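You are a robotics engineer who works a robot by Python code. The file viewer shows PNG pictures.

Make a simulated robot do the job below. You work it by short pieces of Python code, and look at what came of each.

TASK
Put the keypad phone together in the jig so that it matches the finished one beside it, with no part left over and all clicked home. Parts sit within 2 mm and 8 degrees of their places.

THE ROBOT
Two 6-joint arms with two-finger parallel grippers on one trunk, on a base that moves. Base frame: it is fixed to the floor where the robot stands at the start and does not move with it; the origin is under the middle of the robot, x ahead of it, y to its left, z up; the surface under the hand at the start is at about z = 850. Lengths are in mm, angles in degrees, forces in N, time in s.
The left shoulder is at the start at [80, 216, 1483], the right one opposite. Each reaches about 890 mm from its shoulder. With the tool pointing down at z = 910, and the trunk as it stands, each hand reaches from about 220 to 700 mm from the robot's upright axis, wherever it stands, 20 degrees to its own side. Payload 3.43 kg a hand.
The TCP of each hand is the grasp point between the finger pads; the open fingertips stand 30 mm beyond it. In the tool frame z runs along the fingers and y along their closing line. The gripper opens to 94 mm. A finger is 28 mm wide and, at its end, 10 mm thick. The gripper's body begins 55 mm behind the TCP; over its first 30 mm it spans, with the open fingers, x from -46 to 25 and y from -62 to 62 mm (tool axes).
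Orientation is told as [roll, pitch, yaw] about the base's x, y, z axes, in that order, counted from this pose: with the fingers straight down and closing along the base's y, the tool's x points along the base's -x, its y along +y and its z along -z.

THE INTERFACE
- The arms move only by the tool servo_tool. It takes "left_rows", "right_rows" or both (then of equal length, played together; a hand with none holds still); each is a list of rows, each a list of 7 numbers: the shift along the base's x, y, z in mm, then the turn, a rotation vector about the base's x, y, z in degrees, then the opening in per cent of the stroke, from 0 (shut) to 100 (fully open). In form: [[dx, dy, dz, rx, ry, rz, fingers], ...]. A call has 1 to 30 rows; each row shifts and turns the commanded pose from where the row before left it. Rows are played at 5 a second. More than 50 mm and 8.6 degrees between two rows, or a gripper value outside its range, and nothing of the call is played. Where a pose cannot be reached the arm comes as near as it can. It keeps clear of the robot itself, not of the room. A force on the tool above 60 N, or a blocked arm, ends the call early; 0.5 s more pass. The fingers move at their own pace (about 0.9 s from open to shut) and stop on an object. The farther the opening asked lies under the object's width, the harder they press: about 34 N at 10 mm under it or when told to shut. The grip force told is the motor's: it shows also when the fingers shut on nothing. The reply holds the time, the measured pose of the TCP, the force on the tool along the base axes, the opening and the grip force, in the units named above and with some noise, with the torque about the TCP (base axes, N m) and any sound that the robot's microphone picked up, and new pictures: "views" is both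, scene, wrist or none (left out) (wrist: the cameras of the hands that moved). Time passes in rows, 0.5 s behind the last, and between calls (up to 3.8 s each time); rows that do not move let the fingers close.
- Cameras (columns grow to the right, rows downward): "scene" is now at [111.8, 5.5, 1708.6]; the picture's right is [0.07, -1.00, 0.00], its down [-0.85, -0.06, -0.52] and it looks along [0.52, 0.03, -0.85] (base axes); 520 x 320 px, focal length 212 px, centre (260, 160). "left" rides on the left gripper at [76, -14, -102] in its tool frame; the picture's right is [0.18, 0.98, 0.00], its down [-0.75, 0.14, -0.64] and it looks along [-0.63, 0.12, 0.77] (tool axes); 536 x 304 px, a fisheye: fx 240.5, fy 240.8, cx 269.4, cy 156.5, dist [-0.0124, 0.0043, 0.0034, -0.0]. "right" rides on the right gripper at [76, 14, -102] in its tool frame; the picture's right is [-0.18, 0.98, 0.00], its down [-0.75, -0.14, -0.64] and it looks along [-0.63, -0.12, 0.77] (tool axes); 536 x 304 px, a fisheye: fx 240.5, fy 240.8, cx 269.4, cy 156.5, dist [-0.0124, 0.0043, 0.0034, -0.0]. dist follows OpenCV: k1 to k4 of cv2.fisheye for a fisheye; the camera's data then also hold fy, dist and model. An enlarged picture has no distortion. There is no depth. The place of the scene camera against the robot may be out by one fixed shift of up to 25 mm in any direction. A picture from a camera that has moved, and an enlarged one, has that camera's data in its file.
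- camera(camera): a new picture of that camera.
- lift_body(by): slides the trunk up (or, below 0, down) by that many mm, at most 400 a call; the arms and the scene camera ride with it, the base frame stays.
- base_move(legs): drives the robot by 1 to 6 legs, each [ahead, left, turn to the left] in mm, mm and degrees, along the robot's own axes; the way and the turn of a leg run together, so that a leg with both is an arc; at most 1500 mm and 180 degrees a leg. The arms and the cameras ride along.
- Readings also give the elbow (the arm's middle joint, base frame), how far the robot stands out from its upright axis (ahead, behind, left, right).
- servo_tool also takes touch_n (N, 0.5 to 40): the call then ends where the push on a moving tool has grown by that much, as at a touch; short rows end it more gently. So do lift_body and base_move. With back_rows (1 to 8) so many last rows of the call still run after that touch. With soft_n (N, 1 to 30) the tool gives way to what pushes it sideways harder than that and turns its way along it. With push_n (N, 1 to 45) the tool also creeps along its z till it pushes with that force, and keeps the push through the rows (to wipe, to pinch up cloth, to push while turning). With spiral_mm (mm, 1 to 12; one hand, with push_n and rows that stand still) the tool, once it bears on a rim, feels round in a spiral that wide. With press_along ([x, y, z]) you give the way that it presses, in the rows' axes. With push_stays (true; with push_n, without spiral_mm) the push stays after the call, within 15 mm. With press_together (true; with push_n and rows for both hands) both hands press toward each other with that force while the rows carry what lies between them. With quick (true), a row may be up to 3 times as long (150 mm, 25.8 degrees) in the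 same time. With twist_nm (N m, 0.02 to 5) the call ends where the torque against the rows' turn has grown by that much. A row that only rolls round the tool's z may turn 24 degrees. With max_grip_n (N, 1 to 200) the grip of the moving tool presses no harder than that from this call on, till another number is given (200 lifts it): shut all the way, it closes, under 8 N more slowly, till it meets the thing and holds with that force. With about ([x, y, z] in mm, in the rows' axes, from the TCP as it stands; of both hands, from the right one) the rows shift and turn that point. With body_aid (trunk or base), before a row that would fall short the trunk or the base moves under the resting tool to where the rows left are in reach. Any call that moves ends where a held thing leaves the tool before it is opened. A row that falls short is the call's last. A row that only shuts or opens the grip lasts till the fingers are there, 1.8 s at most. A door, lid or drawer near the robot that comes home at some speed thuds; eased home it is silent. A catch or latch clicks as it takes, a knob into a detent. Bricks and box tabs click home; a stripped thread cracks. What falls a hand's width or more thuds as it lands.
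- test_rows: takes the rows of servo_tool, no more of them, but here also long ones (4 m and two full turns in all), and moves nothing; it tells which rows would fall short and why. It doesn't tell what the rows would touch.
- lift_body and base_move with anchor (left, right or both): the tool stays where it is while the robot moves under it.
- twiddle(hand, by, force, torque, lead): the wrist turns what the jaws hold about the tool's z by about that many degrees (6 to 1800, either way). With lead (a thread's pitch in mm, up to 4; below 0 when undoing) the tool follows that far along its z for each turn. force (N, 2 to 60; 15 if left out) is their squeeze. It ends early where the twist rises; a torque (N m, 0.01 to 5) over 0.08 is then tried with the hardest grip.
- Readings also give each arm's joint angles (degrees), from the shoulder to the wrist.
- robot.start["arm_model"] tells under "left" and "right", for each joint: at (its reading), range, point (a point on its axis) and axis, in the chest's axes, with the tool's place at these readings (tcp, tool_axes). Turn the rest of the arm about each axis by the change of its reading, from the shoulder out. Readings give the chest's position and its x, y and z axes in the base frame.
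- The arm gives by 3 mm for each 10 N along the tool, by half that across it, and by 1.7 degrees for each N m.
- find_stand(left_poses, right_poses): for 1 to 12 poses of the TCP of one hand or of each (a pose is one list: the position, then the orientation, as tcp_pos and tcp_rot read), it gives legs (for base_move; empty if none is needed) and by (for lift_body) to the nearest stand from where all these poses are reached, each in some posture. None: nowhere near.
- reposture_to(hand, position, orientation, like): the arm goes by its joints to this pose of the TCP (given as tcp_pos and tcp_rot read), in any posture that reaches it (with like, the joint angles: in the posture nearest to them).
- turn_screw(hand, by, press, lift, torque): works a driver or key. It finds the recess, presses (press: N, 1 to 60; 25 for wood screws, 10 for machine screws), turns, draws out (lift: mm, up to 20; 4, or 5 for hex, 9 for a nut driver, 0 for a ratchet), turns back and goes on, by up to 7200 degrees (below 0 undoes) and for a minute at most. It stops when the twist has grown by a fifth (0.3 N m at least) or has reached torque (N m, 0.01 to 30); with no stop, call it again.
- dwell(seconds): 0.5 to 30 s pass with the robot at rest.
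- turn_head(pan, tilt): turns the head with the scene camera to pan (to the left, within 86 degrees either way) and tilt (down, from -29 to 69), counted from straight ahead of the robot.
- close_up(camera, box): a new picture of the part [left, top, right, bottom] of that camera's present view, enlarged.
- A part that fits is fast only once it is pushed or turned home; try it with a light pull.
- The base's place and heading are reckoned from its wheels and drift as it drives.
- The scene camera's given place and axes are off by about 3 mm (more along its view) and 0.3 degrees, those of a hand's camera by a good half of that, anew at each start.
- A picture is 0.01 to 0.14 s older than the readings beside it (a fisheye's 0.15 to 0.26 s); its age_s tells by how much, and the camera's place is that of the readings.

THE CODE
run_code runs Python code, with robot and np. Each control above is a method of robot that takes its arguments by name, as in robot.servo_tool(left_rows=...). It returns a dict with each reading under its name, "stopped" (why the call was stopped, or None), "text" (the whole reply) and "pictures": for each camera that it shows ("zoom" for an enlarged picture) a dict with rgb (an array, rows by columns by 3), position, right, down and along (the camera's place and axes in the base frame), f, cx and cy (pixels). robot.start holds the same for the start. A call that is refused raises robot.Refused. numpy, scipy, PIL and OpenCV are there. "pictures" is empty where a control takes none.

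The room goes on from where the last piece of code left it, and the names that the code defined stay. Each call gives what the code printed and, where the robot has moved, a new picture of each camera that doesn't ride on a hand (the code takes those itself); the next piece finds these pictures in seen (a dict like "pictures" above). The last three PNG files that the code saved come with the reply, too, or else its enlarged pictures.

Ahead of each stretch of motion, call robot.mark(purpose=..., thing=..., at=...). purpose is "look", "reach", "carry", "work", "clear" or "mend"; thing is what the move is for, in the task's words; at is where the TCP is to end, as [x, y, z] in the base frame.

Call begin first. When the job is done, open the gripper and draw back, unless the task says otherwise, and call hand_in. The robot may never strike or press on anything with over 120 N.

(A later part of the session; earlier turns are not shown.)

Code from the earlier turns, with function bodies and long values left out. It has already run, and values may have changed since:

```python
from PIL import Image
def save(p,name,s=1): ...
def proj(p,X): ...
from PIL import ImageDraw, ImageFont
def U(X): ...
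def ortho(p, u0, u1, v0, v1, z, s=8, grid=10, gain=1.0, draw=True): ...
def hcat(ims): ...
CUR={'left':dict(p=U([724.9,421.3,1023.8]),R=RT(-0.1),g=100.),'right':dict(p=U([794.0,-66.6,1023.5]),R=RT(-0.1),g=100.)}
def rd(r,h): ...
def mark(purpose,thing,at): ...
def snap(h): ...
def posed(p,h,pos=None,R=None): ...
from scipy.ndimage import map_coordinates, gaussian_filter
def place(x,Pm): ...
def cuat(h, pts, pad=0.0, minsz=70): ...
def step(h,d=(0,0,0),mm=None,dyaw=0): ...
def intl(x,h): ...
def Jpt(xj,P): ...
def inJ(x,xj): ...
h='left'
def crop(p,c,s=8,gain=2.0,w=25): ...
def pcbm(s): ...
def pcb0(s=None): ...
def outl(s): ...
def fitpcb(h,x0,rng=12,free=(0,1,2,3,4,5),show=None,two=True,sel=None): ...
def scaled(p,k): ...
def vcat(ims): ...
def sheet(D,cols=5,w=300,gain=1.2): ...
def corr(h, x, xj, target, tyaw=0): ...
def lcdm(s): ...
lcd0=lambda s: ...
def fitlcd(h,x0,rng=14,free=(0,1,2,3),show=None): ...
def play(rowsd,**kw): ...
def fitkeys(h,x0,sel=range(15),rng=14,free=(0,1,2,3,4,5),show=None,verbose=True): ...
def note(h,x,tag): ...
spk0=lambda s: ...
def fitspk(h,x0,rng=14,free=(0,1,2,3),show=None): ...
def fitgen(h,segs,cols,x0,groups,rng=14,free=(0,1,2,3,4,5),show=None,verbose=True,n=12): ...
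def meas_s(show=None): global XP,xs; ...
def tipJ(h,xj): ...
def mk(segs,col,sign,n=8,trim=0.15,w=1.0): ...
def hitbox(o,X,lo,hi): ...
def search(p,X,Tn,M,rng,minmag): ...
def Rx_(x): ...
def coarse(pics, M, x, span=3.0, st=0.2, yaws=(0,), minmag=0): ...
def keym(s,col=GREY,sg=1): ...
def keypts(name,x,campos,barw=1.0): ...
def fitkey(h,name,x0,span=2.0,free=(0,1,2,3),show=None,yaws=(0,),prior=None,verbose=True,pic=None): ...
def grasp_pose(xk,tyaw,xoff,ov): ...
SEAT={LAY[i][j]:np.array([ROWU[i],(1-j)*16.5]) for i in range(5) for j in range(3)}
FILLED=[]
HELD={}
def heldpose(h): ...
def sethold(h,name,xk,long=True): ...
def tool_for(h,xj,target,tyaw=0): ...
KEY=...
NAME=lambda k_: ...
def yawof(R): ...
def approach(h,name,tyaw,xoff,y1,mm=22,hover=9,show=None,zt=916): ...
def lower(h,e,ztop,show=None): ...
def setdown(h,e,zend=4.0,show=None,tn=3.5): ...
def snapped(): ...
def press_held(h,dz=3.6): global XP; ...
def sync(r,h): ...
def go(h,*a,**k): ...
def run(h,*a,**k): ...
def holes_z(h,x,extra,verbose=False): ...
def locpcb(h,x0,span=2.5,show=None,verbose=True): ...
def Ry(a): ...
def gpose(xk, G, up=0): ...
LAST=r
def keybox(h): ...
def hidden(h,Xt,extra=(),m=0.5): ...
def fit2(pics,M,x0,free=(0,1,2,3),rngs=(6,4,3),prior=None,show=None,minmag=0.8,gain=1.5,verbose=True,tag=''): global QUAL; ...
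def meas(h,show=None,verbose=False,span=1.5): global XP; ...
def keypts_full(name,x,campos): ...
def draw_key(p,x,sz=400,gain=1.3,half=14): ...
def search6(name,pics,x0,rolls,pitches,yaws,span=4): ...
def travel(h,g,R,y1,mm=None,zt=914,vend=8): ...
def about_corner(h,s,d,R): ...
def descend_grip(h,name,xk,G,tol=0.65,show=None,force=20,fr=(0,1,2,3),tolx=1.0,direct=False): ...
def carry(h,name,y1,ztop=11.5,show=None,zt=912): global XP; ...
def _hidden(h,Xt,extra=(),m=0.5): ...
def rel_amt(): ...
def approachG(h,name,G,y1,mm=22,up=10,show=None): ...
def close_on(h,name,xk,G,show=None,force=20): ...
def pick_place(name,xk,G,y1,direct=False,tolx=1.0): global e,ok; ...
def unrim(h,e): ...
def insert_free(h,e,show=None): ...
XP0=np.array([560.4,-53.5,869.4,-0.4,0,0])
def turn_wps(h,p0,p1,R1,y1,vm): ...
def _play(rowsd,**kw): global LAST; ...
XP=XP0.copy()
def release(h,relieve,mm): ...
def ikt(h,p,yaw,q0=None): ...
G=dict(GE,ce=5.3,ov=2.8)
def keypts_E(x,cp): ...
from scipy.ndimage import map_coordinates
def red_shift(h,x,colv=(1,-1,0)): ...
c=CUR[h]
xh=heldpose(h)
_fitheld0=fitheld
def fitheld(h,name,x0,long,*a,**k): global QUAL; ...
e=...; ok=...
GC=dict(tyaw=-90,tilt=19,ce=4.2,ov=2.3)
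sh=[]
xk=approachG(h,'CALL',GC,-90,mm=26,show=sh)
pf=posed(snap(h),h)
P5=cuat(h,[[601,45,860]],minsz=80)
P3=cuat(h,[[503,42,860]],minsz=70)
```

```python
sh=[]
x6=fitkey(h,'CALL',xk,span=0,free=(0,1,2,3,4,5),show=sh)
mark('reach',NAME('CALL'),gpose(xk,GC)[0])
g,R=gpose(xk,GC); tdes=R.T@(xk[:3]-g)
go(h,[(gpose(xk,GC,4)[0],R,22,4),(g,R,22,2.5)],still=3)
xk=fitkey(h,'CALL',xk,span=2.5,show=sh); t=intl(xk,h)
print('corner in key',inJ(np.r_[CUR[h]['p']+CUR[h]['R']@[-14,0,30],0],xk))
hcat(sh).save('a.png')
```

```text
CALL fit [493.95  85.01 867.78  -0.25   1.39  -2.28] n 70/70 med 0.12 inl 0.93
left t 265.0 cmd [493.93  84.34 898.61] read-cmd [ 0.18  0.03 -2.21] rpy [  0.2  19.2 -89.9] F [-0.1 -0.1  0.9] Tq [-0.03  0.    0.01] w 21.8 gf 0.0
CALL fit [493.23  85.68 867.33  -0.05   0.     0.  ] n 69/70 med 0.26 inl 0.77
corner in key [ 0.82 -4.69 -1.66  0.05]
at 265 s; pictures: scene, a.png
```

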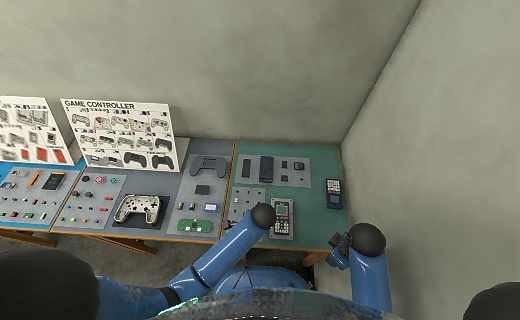

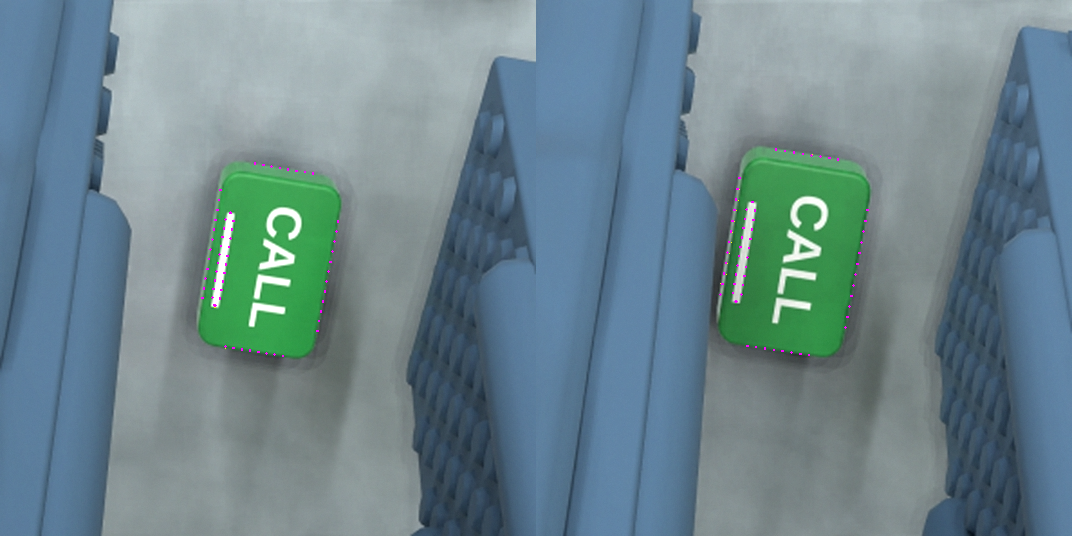

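```python
xk[2]+=0.2
run(h,[step(h,(-0.6,0,0),mm=0),step(h)],max_grip_n=20)
t=intl(xk,h); t[1]=-0.03; xh=xk.copy(); xh[:3]=CUR[h]['p']+CUR[h]['R']@t
Rt=CUR[h]['R']; xh[3]=np.degrees(np.arctan2(Rt[1,1],Rt[0,1]))
def ends_shift(h,x):
    p=cuat(h,[x[:3]],minsz=46); im=p['rgb'].astype(float)@np.array([-1,1,0.]); out=[]
    return red_shift(h,x,(-1,1,0))
print(xh,ends_shift(h,xh),LAST['left_gripper_width'])
p=cuat(h,[xh[:3]],minsz=46); M=keypts_E(xh,U(p['position']))
im=Image.fromarray(np.clip(p['rgb']*1.4,0,255).astype(np.uint8)).resize((1072,1072),Image.BICUBIC); d=ImageDraw.Draw(im)
for (a,b) in proj(p,place(xh,M[:,:3]))*2: d.ellipse([a-1.5,b-1.5,a+1.5,b+1.5],fill=(255,0,255))
im.save('a.png')
```

```text
left t 266.4 cmd [493.33  84.34 898.61] read-cmd [-1.06 -0.25 -0.81] rpy [  0.2  19.3 -89.9] F [-0.7  0.1 -0.1] Tq [-0.01  0.02 -0.03] w 8.9 gf 22.1
[493.41  85.68 867.54   0.03   0.     0.  ] [np.float64(0.3400000000000025), np.float64(0.22000000000000242)] 8.9
at 266 s; pictures: scene, a.png
```

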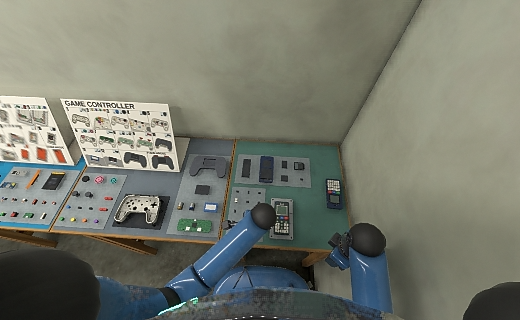

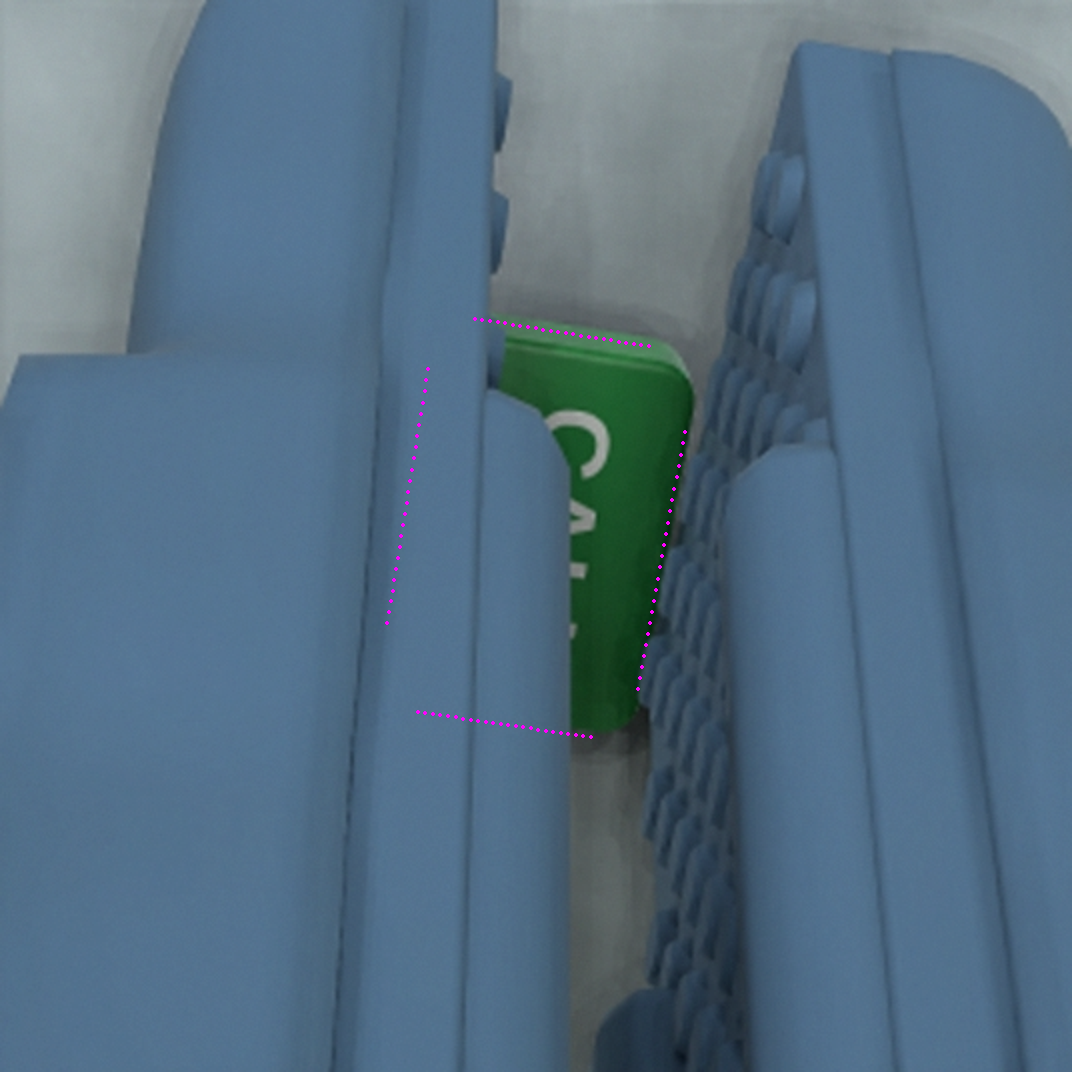

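```python
xh[2]+=0.7
o=red_shift(h,xh,(-1,1,0)); xh[:3]+=Rx_(xh)@[0,np.mean(o),0]; print(o)
sethold(h,'CALL',xh,False); HELD[h]['G']=GC; print(HELD[h]['t'])
def fitheld(h,name,x0,long,*a,**k):
    global QUAL
    if name in('END','CALL') and not long and h in HELD:
        x=np.array(x0[:6],float); o=red_shift(h,x,(1,-1,0) if name=='END' else (-1,1,0))
        QUAL=dict(n=2,tot=2,med=0,inl=1.0 if min(abs(o[0]),abs(o[1]))<0.35 else 0.5); print('   ends',np.round(o,2)); return x
    return _fitheld0(h,name,x0,long,*a,**k)
sh=[]
e=carry(h,'CALL',-90,show=sh)
if QUAL['inl']>0.85 and max(abs(e[0]),abs(e[1]))<3.5:
    e=lower(h,e,7.7)
save(cuat(h,[heldpose(h)[:3]],minsz=80),'a.png',2)
```

```text
[np.float64(0.46000000000000263), np.float64(0.4200000000000026)]
[-8.37 -0.03 29.25]
left t 269.1 cmd [557.43 -38.75 911.28] read-cmd [0.97 0.84 0.42] rpy [  0.2  19.2 -89.9] F [-0.5  0.2 -0.6] Tq [0.03 0.02 0.  ] w 8.9 gf 22.3
   ends [ 0.02 -0.02]
CALL err [ 0.51  1.06 11.7   0.16] | tool [-8.37 -0.03 29.25] tilt [-0.1 -0. ] | pcb [559.96 -54.6  869.19  -0.12] q 0.88/1.00 n164 inJig [ 0.11 -0.19  5.44  0.16  2.  ]
left t 270.2 cmd [556.92 -39.81 907.28] read-cmd [-0.28  0.81 -1.48] rpy [  0.2  19.2 -89.9] F [0.4 0.2 0.2] Tq [0.   0.   0.01] w 8.9 gf 21.8
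   ends [ 0.02 -0.02]
CALL err [-0.39  0.01  7.15  0.16] | tool [-8.37 -0.03 29.25] tilt [-0.1 -0. ] | pcb [560.34 -54.62 869.74  -0.13] q 0.94/1.00 n157 inJig [ 0.13 -0.19  5.45  0.16  2.  ]
at 270 s; pictures: scene, a.png
```

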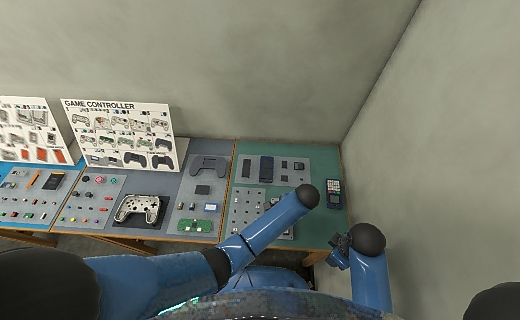

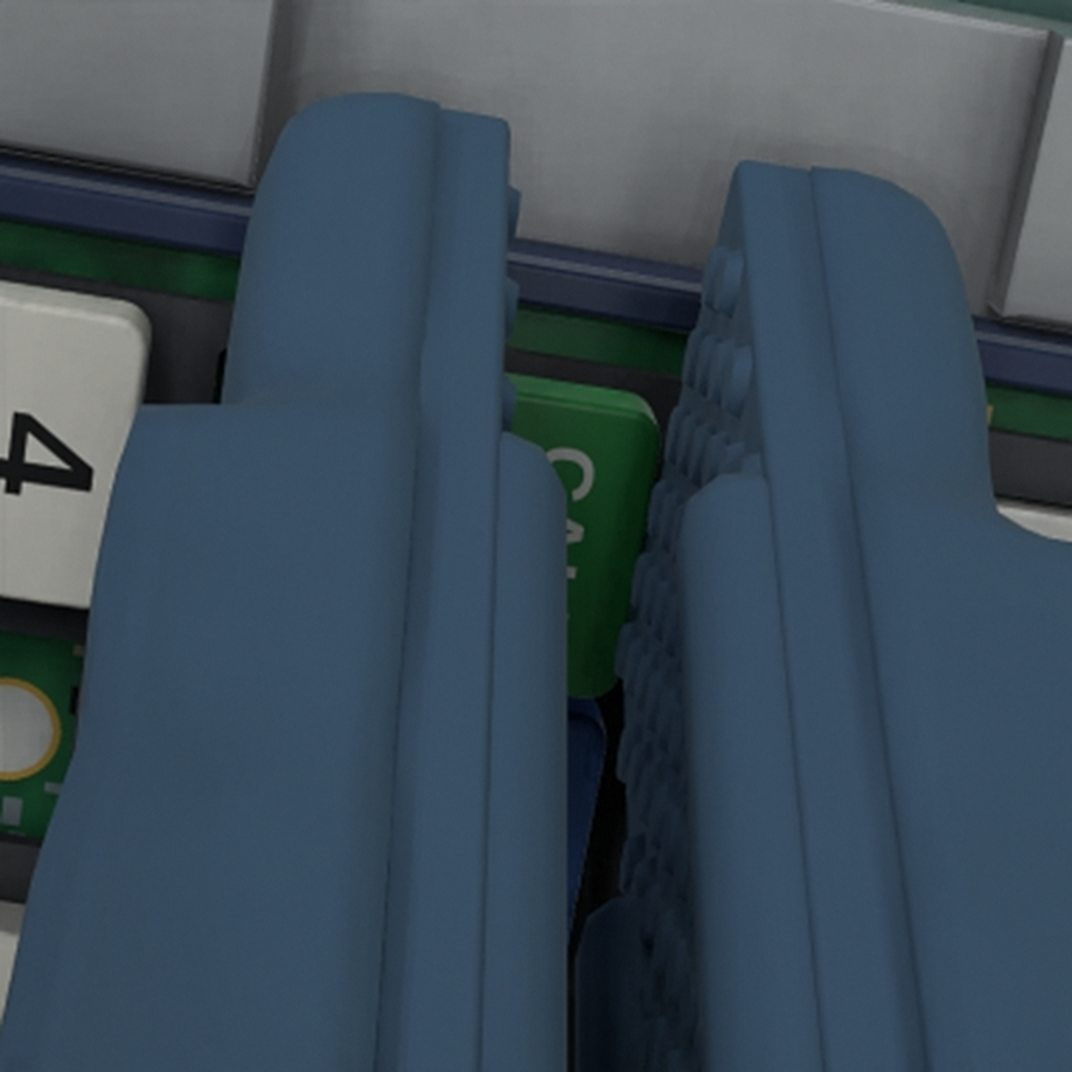

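```python
e=setdown(h,e,zend=3.6)
ok=snapped(); print(ok,LAST['stopped'],'corner',inJ(np.r_[CUR[h]['p']+CUR[h]['R']@[-14,0,30],0],XP))
if not ok and e[2]<5.2:
    ok,e=press_held(h,4.0)
    print('corner',inJ(np.r_[CUR[h]['p']+CUR[h]['R']@[-14,0,30],0],XP))
print('OK' if ok else 'NOT', U(LAST['left_force']))
save(cuat(h,[heldpose(h)[:3]],minsz=80),'a.png',2)
```

```text
left t 272.2 cmd [557.23 -39.82 903.73] read-cmd [ 0.26  1.12 -0.43] rpy [  0.2  19.2 -89.9] F [0.  0.3 0. ] Tq [ 0.05 -0.04  0.  ] w 8.9 gf 21.8
   ends [ 0.02 -0.02]
CALL err [-0.02 -0.49  3.97  0.13] | tool [-8.37 -0.03 29.25] tilt [-0.1 -0. ] | pcb [560.3  -54.13 869.37  -0.1 ] q 0.93/1.00 n131 inJig [ 0.2  -0.16  5.45  0.16  2.  ]
False None corner [-2.97 10.95  1.42  0.1 ]
left t 273.3 cmd [557.23 -39.82 899.73] read-cmd [0.68 0.46 3.37] rpy [  0.3  19.3 -89.8] F [ 0.6  2.3 11.4] Tq [0.1  0.06 0.  ] w 8.9 gf 22.6
  >> None ['heard: snap']
   ends [0.02 0.02]
CALL err [-0.05 -0.84  3.29  0.04] | tool [-8.37 -0.03 29.25] tilt [ 0.   -0.09] | pcb [560.43 -53.7  866.06   0.06] q 0.76/1.00 n124 inJig [ 0.32 -0.04  5.38  0.3   2.  ]
corner [-3.02 10.59  0.73 -0.06]
OK [ 0.59  2.34 11.4 ]
at 273 s; pictures: scene, a.png
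```

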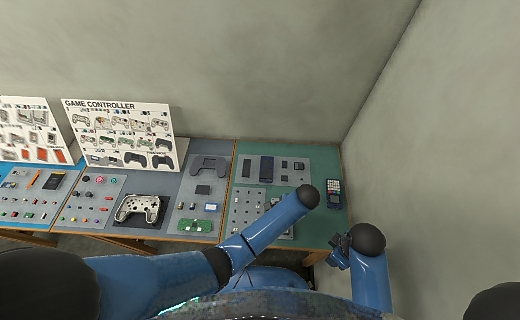

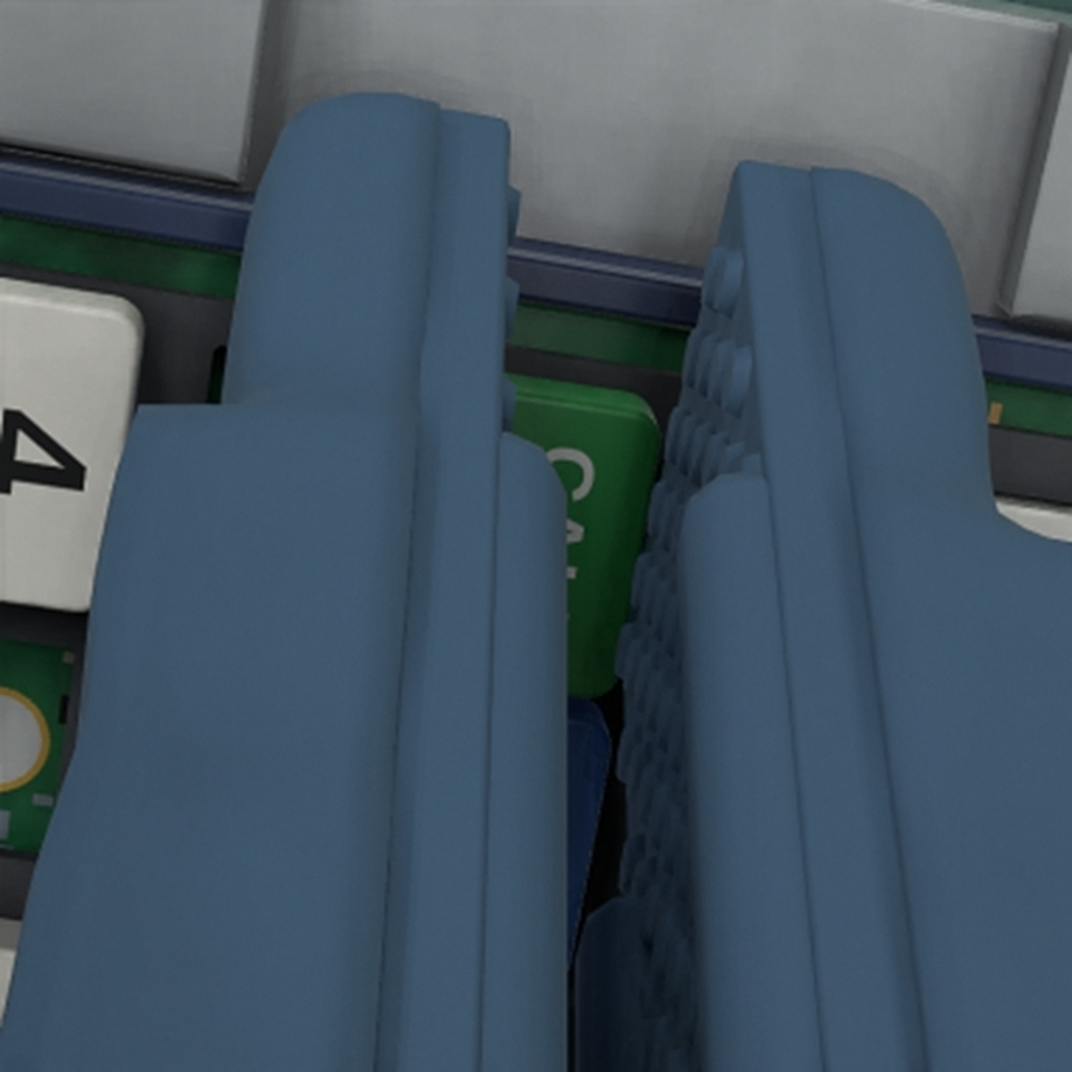

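```python
XP[:2]=XP0[:2]+(XP[:2]-XP0[:2])
release(h,rel_amt(),14)
G5=dict(tyaw=0,tilt=20,ce=2.2,ov=1.9)
KEY['5']=(601,45.5,860,-180)
sh=[]
xk=approachG(h,'5',G5,-180,mm=22,show=sh)
print(QUAL)
pf=posed(snap(h),h)
hcat([sh[0],ortho(pf,570,630,15,75,860,s=9,grid=10,gain=1.2)]).save('a.png'); save(pf,'b.png',2)
```

```text
left t 274.2 cmd [557.23 -39.82 903.83] read-cmd [ 0.67  0.36 -0.33] rpy [  0.3  19.3 -89.8] F [0.9 1.2 1.2] Tq [ 0.02 -0.01  0.  ] w 14.0 gf 0.1
(array([ -34.,   -8.,    0.,  105.,  -11.,  -80., -146.]), 0.0)
left t 278.4 cmd [601.7   45.5  902.98] read-cmd [-0.11  1.2  -1.68] rpy [ -0.2  19.8 179.7] F [-0.5  0.3  0.1] Tq [0.   0.01 0.02] w 22.1 gf 0.0
5 fit [ 599.54   42.32  861.21 -181.84    0.      0.  ] n 70/70 med 0.20 inl 1.00
{'n': 70, 'tot': 70, 'med': 0.20307030786980262, 'inl': 1.0}
at 278 s; pictures: scene, a.png, b.png
```

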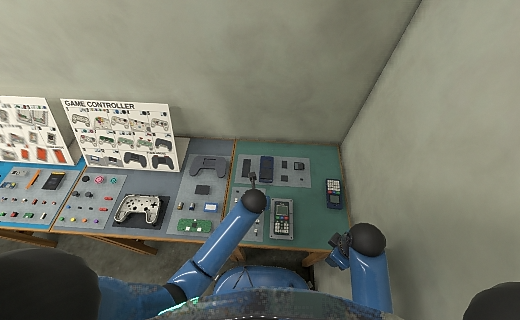

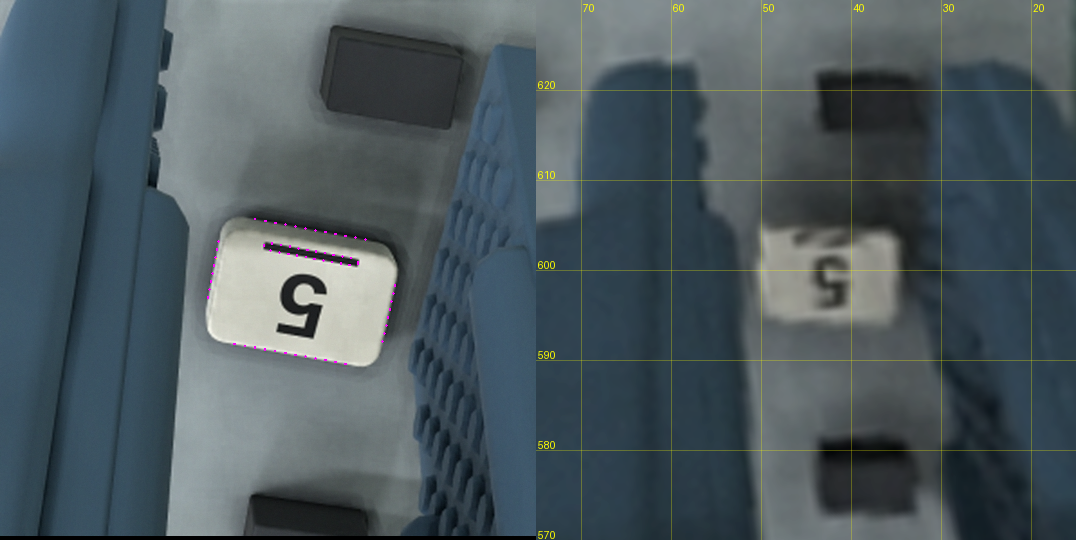

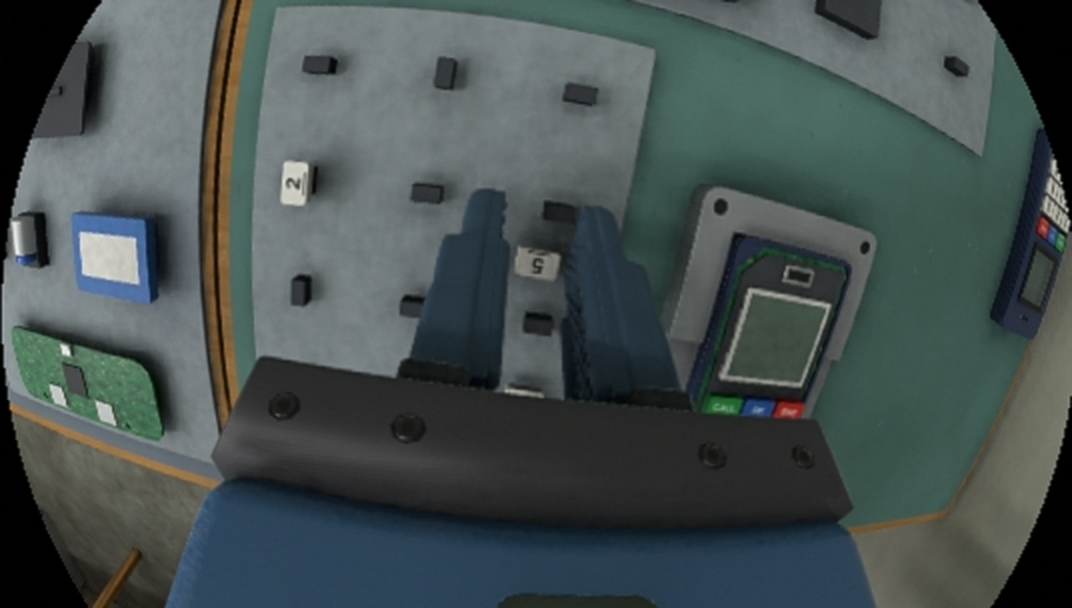

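```python
sh=[]
mark('reach',NAME('5'),gpose(xk,G5)[0])
x2=descend_grip(h,'5',xk,G5,tol=0.45,show=sh,tolx=0.9)
cor=lambda x: inJ(np.r_[CUR[h]['p']+CUR[h]['R']@[-14,0,30],0],x)[:3]
print('corner in key',cor(x2),QUAL)
hcat(sh).save('a.png')
```

```text
left t 280.3 cmd [600.24  42.29 892.29] read-cmd [ 0.16  0.52 -2.29] rpy [ -0.2  19.8 178.3] F [0.3 0.1 0.3] Tq [0.01 0.01 0.  ] w 22.1 gf 0.0
5 fit [ 599.98   43.09  860.84 -182.12    0.      0.  ] n 62/62 med 0.23 inl 1.00
  off (along pad, across, down) [ 0.51 -0.69  0.37]
left t 281.5 cmd [600.24  42.29 892.29] read-cmd [ 0.35  0.4  -2.69] rpy [ -0.2  19.8 178.3] F [-0.4  0.7  1. ] Tq [-0.01  0.    0.  ] w 14.0 gf 19.4
5 fit [ 599.71   42.43  860.94 -181.72   -0.2    -0.37] n 30/30 med 0.11 inl 1.00
  held [-11.11  -0.01  29.32] w 14.0
corner in key [ 2.47  0.02 -1.63] {'n': 30, 'tot': 30, 'med': 0.11423258273651318, 'inl': 1.0}
at 282 s; pictures: scene, a.png
```

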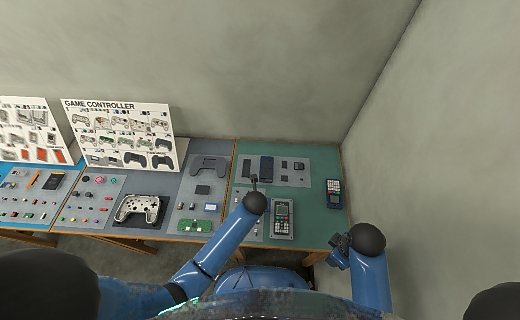

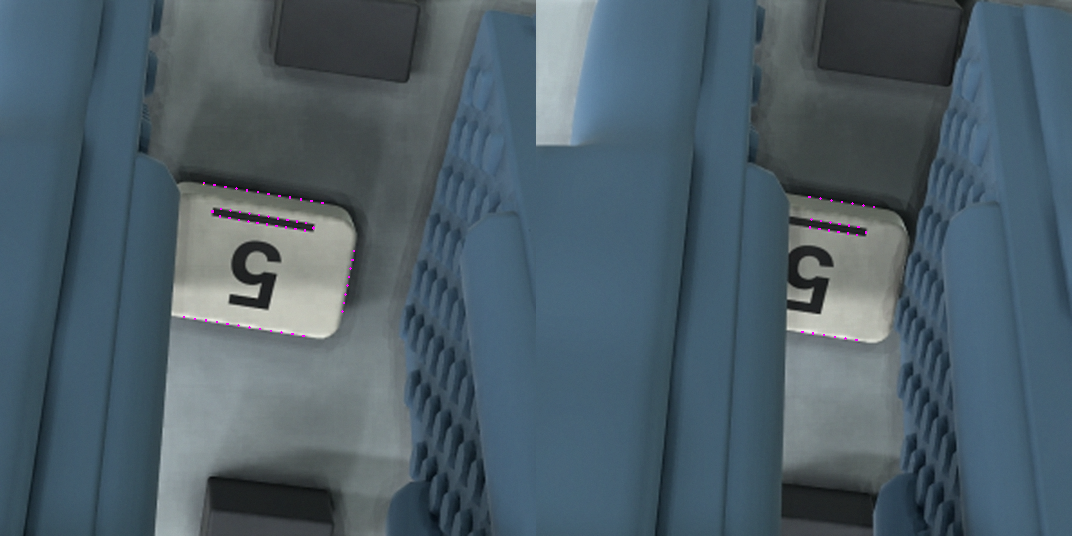

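```python
sh=[]
e=carry(h,'5',0,show=sh)
print(LAST['left_gripper_width'],'corner',cor(XP))
if QUAL['inl']>0.85 and max(abs(e[0]),abs(e[1]))<3.5 and abs(e[3])<3 and LAST['left_gripper_width']>13.3:
    e=lower(h,e,7.8); print('corner',cor(XP))
hcat(sh[:3]).save('b.png')
save(cuat(h,[heldpose(h)[:3]],minsz=80),'a.png',2)
```

```text
left t 289.0 cmd [531.08 -53.29 912.25] read-cmd [0.56 1.18 0.35] rpy [ 0.1 20.2 -0.5] F [ 1.2  0.7 -0.1] Tq [-0.01 -0.03  0.03] w 14.0 gf 19.9
5 err [ 0.49  1.59 12.53 -0.31] | tool [-11.19  -0.02  29.24] tilt [ 0.08 -0.2 ] | pcb [560.   -54.99 868.42  -0.3 ] q 1.00/1.00 n95 inJig [ 0.22 -0.47  5.41 -0.06  2.  ]
14.0 corner [-26.16   1.59  10.85]
left t 290.1 cmd [530.59 -54.88 907.52] read-cmd [ 0.7  -0.82 -0.12] rpy [ 0.1 20.2 -0.5] F [-0.1  0.5  0.4] Tq [-0.02 -0.03 -0.01] w 14.0 gf 19.8
5 err [-0.   -0.82  6.79 -0.35] | tool [-11.19  -0.02  29.24] tilt [ 0.08 -0.2 ] | pcb [560.02 -54.16 869.43  -0.26] q 0.97/1.00 n97 inJig [ 0.2  -0.4   5.41 -0.    2.  ]
corner [-26.65  -0.82   5.1 ]
at 290 s; pictures: scene, b.png, a.png
```

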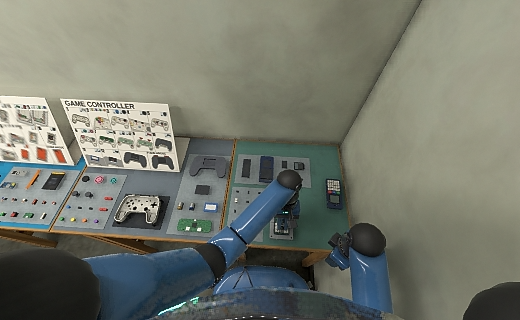

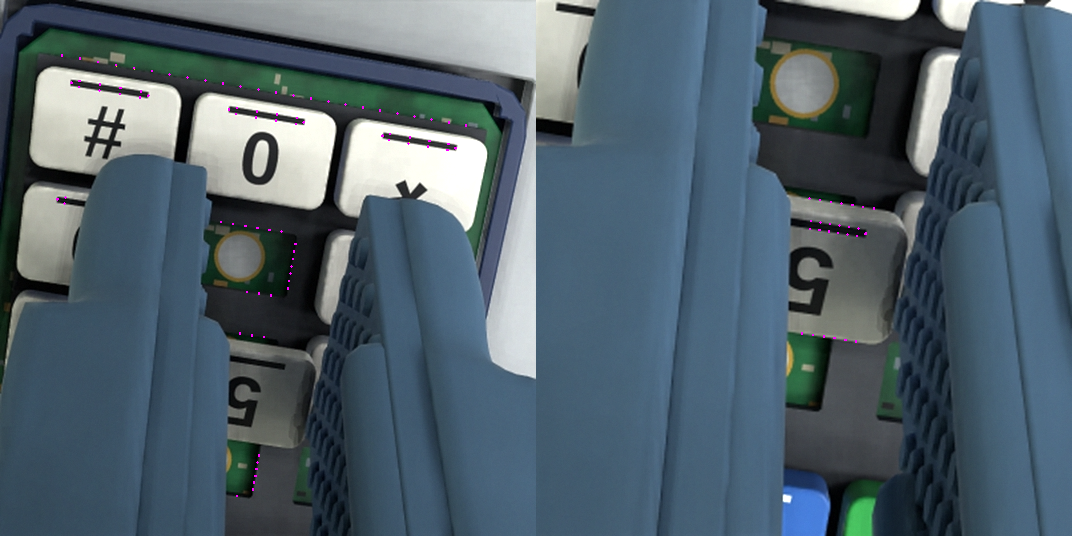

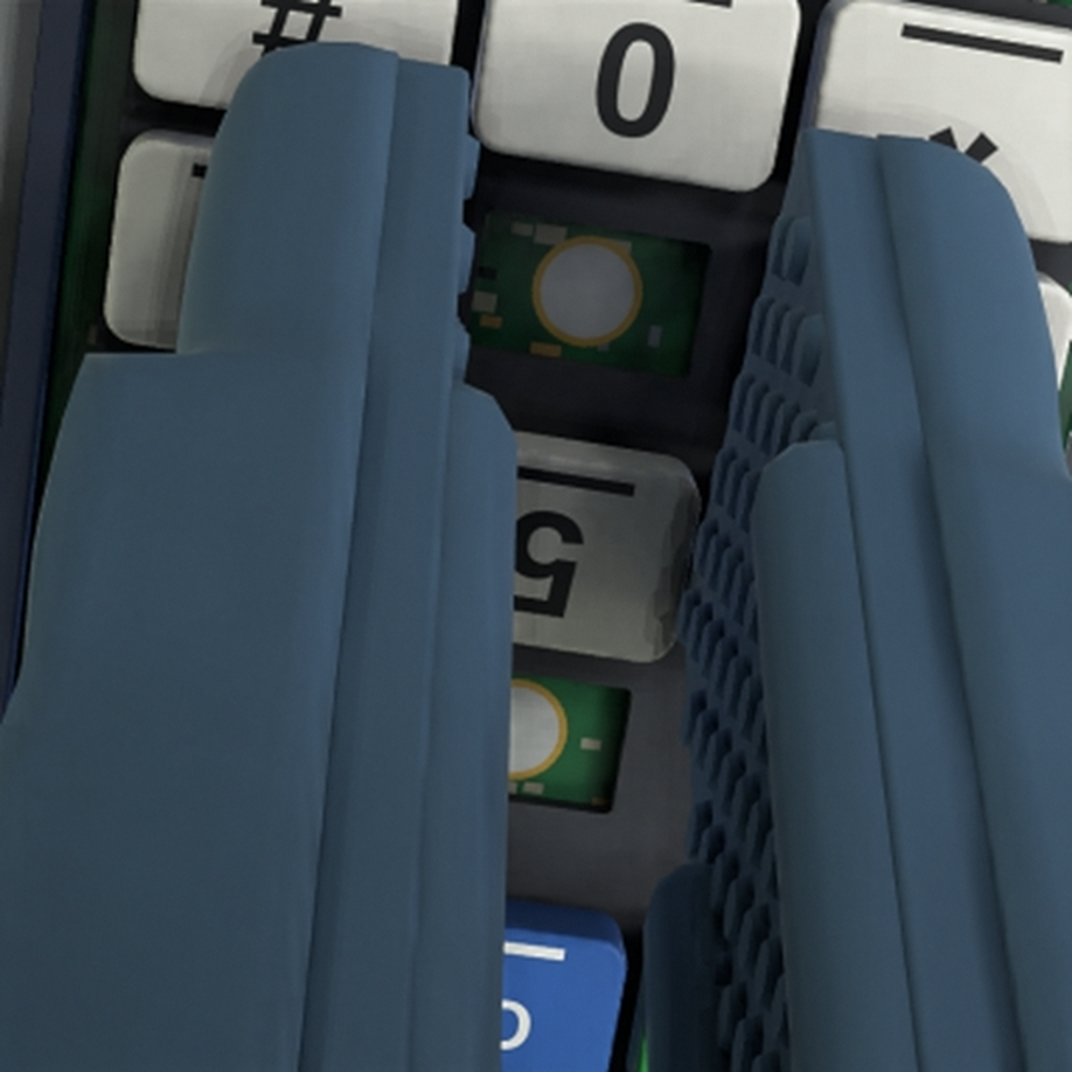

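```python
run(h,[step(h,(-e[0]*0.8,-e[1]*0.8,-0.1))]+[step(h,(0,0,-0.45)) for _ in range(4)]+[step(h),step(h)],touch_n=2.5)
e=meas(h,span=2.5); print('corner',cor(XP),U(LAST['left_force']))
save(cuat(h,[heldpose(h)[:3]],minsz=80),'a.png',2)
```

```text
left t 291.4 cmd [530.59 -54.23 905.62] read-cmd [0.8  0.94 2.78] rpy [ 0.1 20.2 -0.5] F [-0.1 -0.2  0.2] Tq [ 0.04 -0.   -0.03] w 14.0 gf 20.0
  >> stopped in row 4 (left hand): the force on the tool changed by as much as was asked; the commanded pose now lies on the row's line, as far along as the tool got ["stopped in row 4 (left hand): the force on the tool changed by as much as was asked; the commanded pose now lies on the row's line, as far along as the tool got"]
5 err [ 0.08  0.16  6.74 -0.36] | tool [-11.19  -0.02  29.24] tilt [ 0.08 -0.2 ] | pcb [560.73 -53.53 870.36  -0.25] q 0.97/1.00 n98 inJig [ 0.22 -0.37  5.41  0.    2.  ]
corner [-26.56   0.16   5.05] [-0.12 -0.19  0.2 ]
at 291 s; pictures: scene, a.png
```

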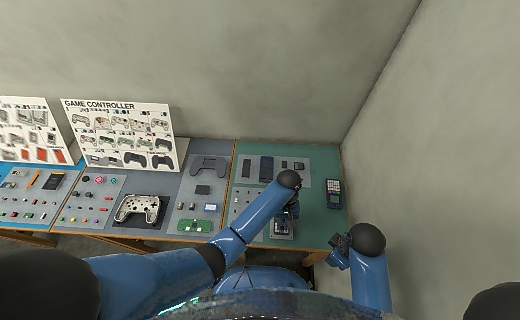

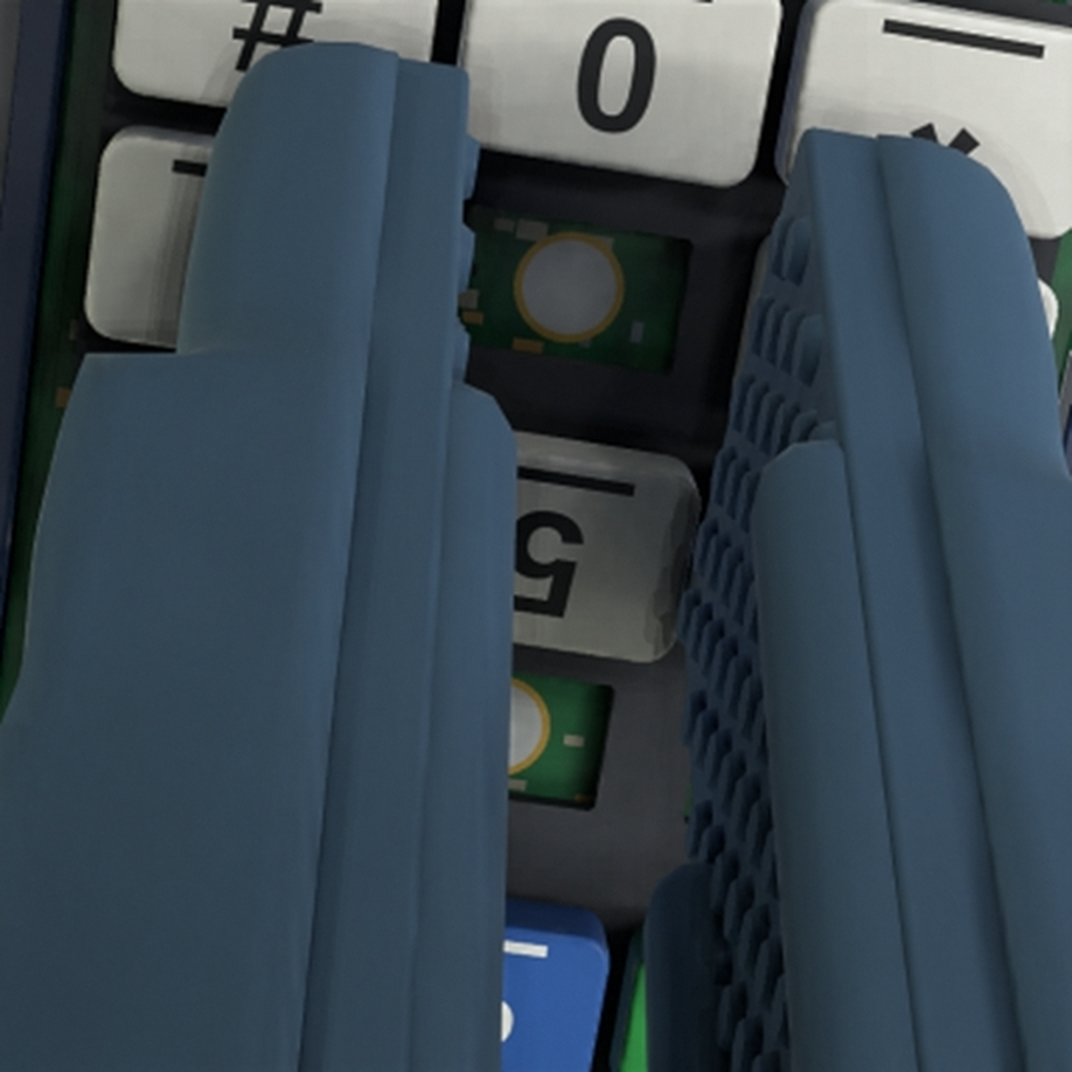

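```python
xrel=heldpose(h)
mark('carry',NAME('5'),CUR[h]['p'])
run(h,[step(h,mm=19),step(h),step(h)])
del HELD[h]; FILLED.append('5')
sh=[]
FILLED.remove('5'); XP=locpcb(h,XP,span=1.0,verbose=False); FILLED.append('5')
x0=np.r_[Jpt(XP,[*SEAT['5'],5.0]),XP[3],0,0]
xs=fitkey(h,'5',x0,span=1.0,show=sh); print('in phone',inJ(xs,XP)-np.r_[SEAT['5'],0,0])
x6=fitkey(h,'5',xs,span=0,free=(0,1,2,3,4,5)); print('in phone',inJ(x6,XP)-np.r_[SEAT['5'],0,0],x6[4:])
x0=np.r_[Jpt(XP,[*SEAT['0'],4.6]),XP[3],0,0]
xz=fitkey(h,'0',x0,span=1.0,show=sh); print('key 0 in phone',inJ(xz,XP)-np.r_[SEAT['0'],0,0])
hcat(sh).save('b.png'); save(cuat(h,[xs[:3]],minsz=80),'a.png',2)
```

```text
left t 292.3 cmd [531.39 -53.29 908.4 ] read-cmd [0.02 0.2  0.1 ] rpy [ 0.1 20.2 -0.5] F [0.4 0.1 2.4] Tq [0.   0.   0.04] w 18.8 gf 0.0
5 fit [531.65 -53.47 875.89  -0.86   0.     0.  ] n 59/59 med 0.10 inl 1.00
in phone [-0.01  0.12  5.55 -0.61]
5 fit [531.64 -53.47 875.94  -0.87  -0.45  -0.57] n 59/59 med 0.06 inl 1.00
in phone [-0.02  0.12  5.6  -0.62] [-0.45 -0.57]
0 fit [507.54 -53.58 875.99  -0.23   0.     0.  ] n 70/70 med 0.23 inl 1.00
key 0 in phone [-0.12 -0.11  5.65  0.02]
at 292 s; pictures: scene, b.png, a.png
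```

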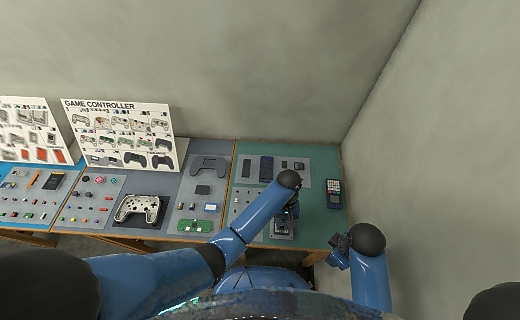

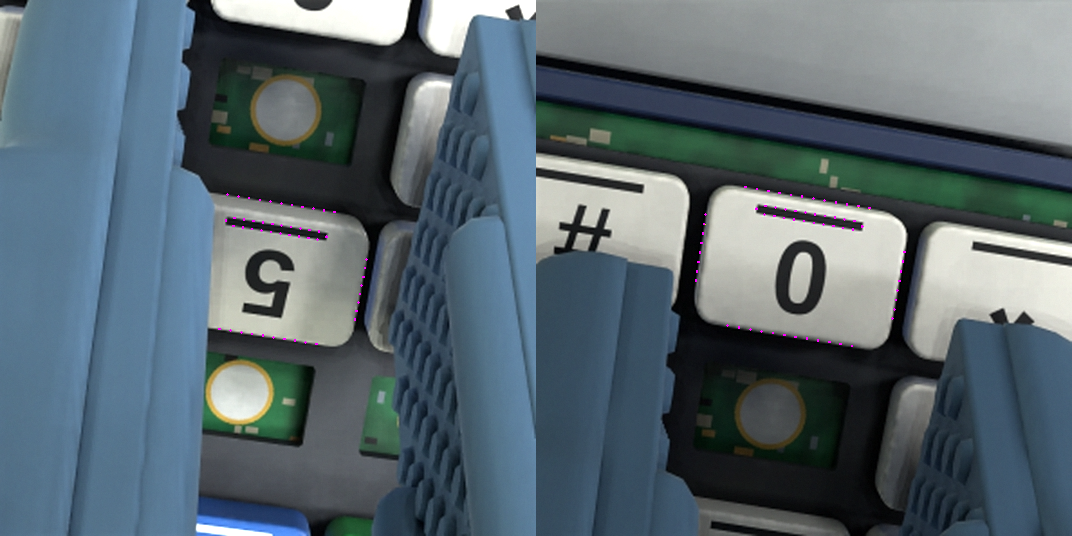

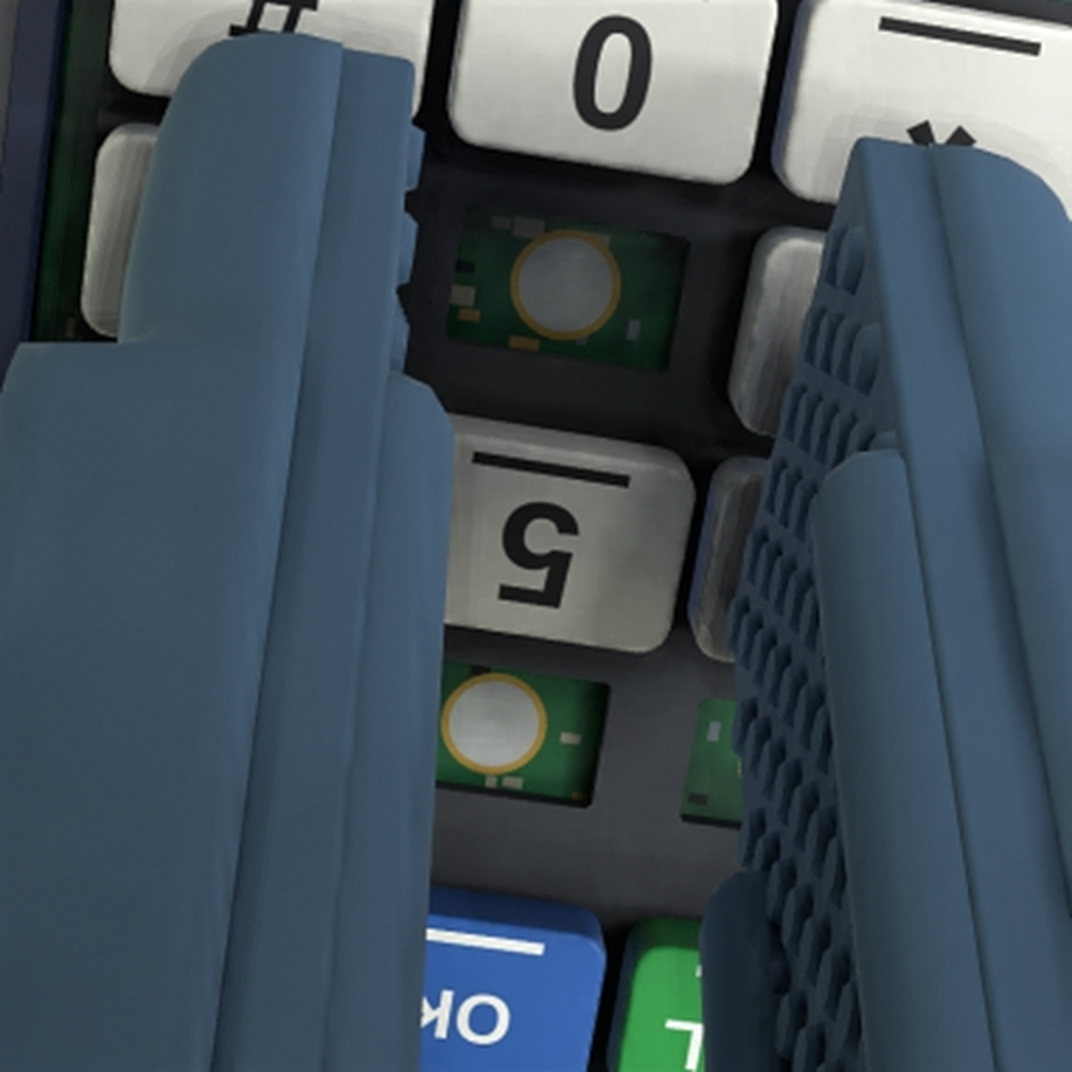

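```python
def tip_press(name,up=2.5,over=4.0):
    c0=cor(XP); d=np.r_[SEAT[name],0]-c0*[1,1,0]; d[0]+=0.3
    mark('work',NAME(name),CUR[h]['p']+d)
    run(h,[step(h,(0,0,up)),step(h,d,mm=0)],max_grip_n=12)
    dz=cor(XP)[2]-5.05+over; n=5
    run(h,[step(h,(0,0,-dz*f)) for f in (0.3,0.22,0.18,0.15,0.15)]+[step(h),step(h)])
    return snapped()
ok=tip_press('5'); print(ok,U(LAST['left_force']))
save(cuat(h,[xs[:3]],minsz=80),'a.png',2)
```

```text
left t 293.7 cmd [529.18 -53.62 910.9 ] read-cmd [-0.51 -0.44 -2.1 ] rpy [ 0.1 20.2 -0.5] F [-0.  -0.3 -0.1] Tq [0.02 0.02 0.  ] w 3.5 gf 0.1
left t 295.2 cmd [529.18 -53.62 904.38] read-cmd [-0.06 -0.89  1.32] rpy [ 0.1 20.2 -0.6] F [-3.   1.8  8.7] Tq [ 0.04  0.09 -0.01] w 0.0 gf 22.3
False [-3.    1.78  8.7 ]
at 295 s; pictures: scene, a.png
```

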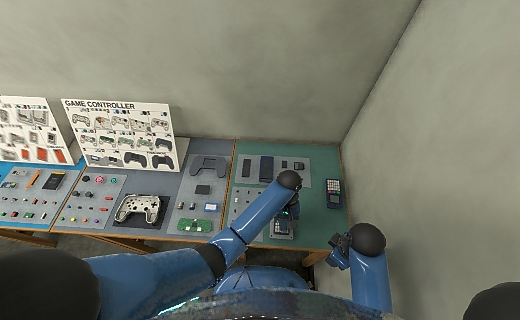

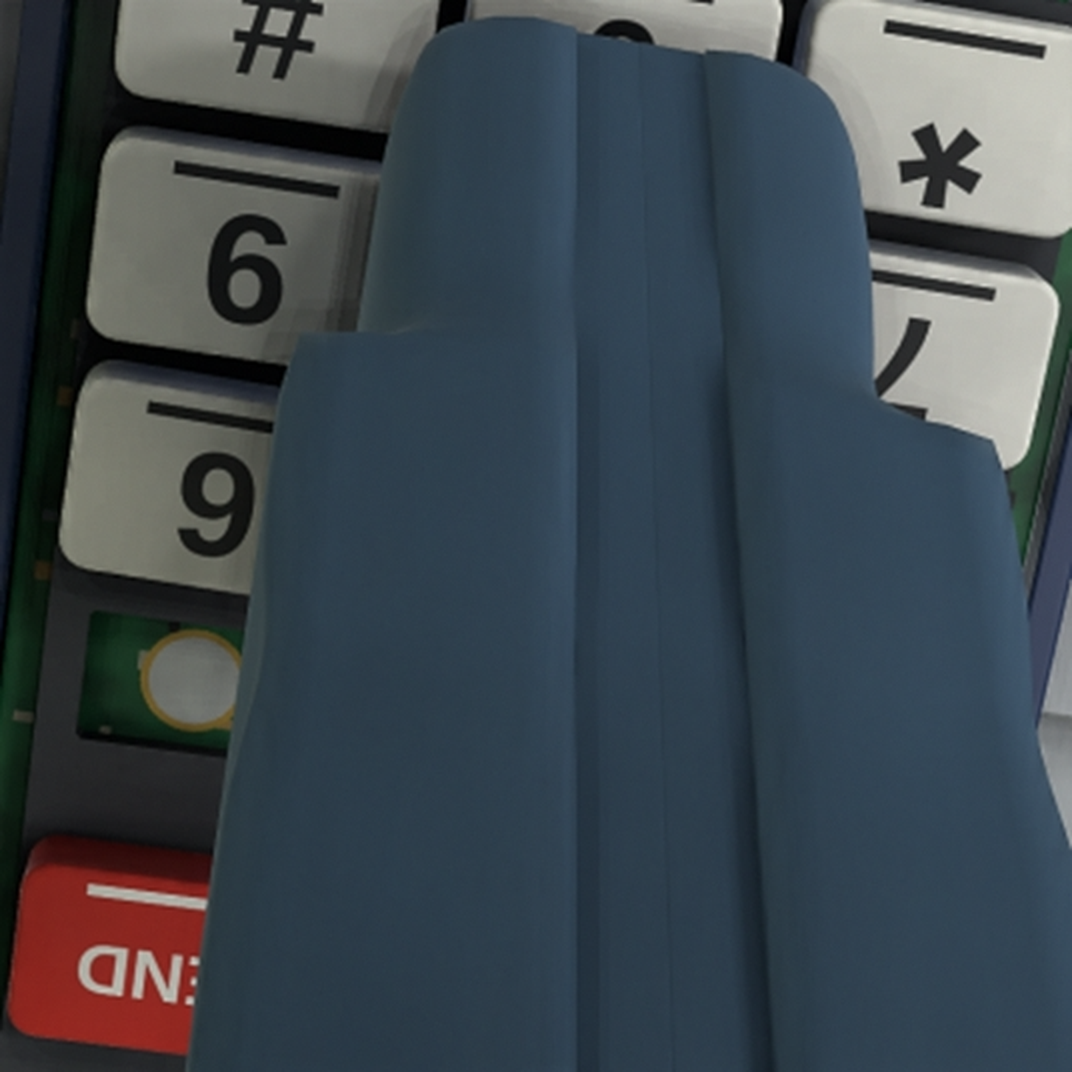

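```python
run(h,[step(h,(0.3,0,-1.0)),step(h,(0.3,0,-1.0)),step(h),step(h)])
ok=snapped(); print(ok,U(LAST['left_force']))
XP=locpcb(h,XP-np.r_[0,0,3,0,0,0],span=2.5,verbose=True); print(cor(XP))
```

```text
left t 296.1 cmd [529.78 -53.62 902.38] read-cmd [-0.56 -0.91  3.22] rpy [ 0.1 20.3 -0.6] F [-4.   1.5 14.2] Tq [ 0.04  0.13 -0.05] w 0.0 gf 22.2
  >> None ['heard: snap']
True [-4.04  1.51 14.2 ]
pnp [561.33 -52.95 859.87  -0.26  -0.    -0.  ] res mm [-0.  0.  0. -0.]
pcb fit [561.52 -53.33 865.28  -0.19   0.     0.  ] n 112/114 med 0.21 inl 1.00
[-29.01  -0.36   4.11]
at 296 s; pictures: scene, 789_zoom.png, 790_zoom.png, 791_zoom.png
```

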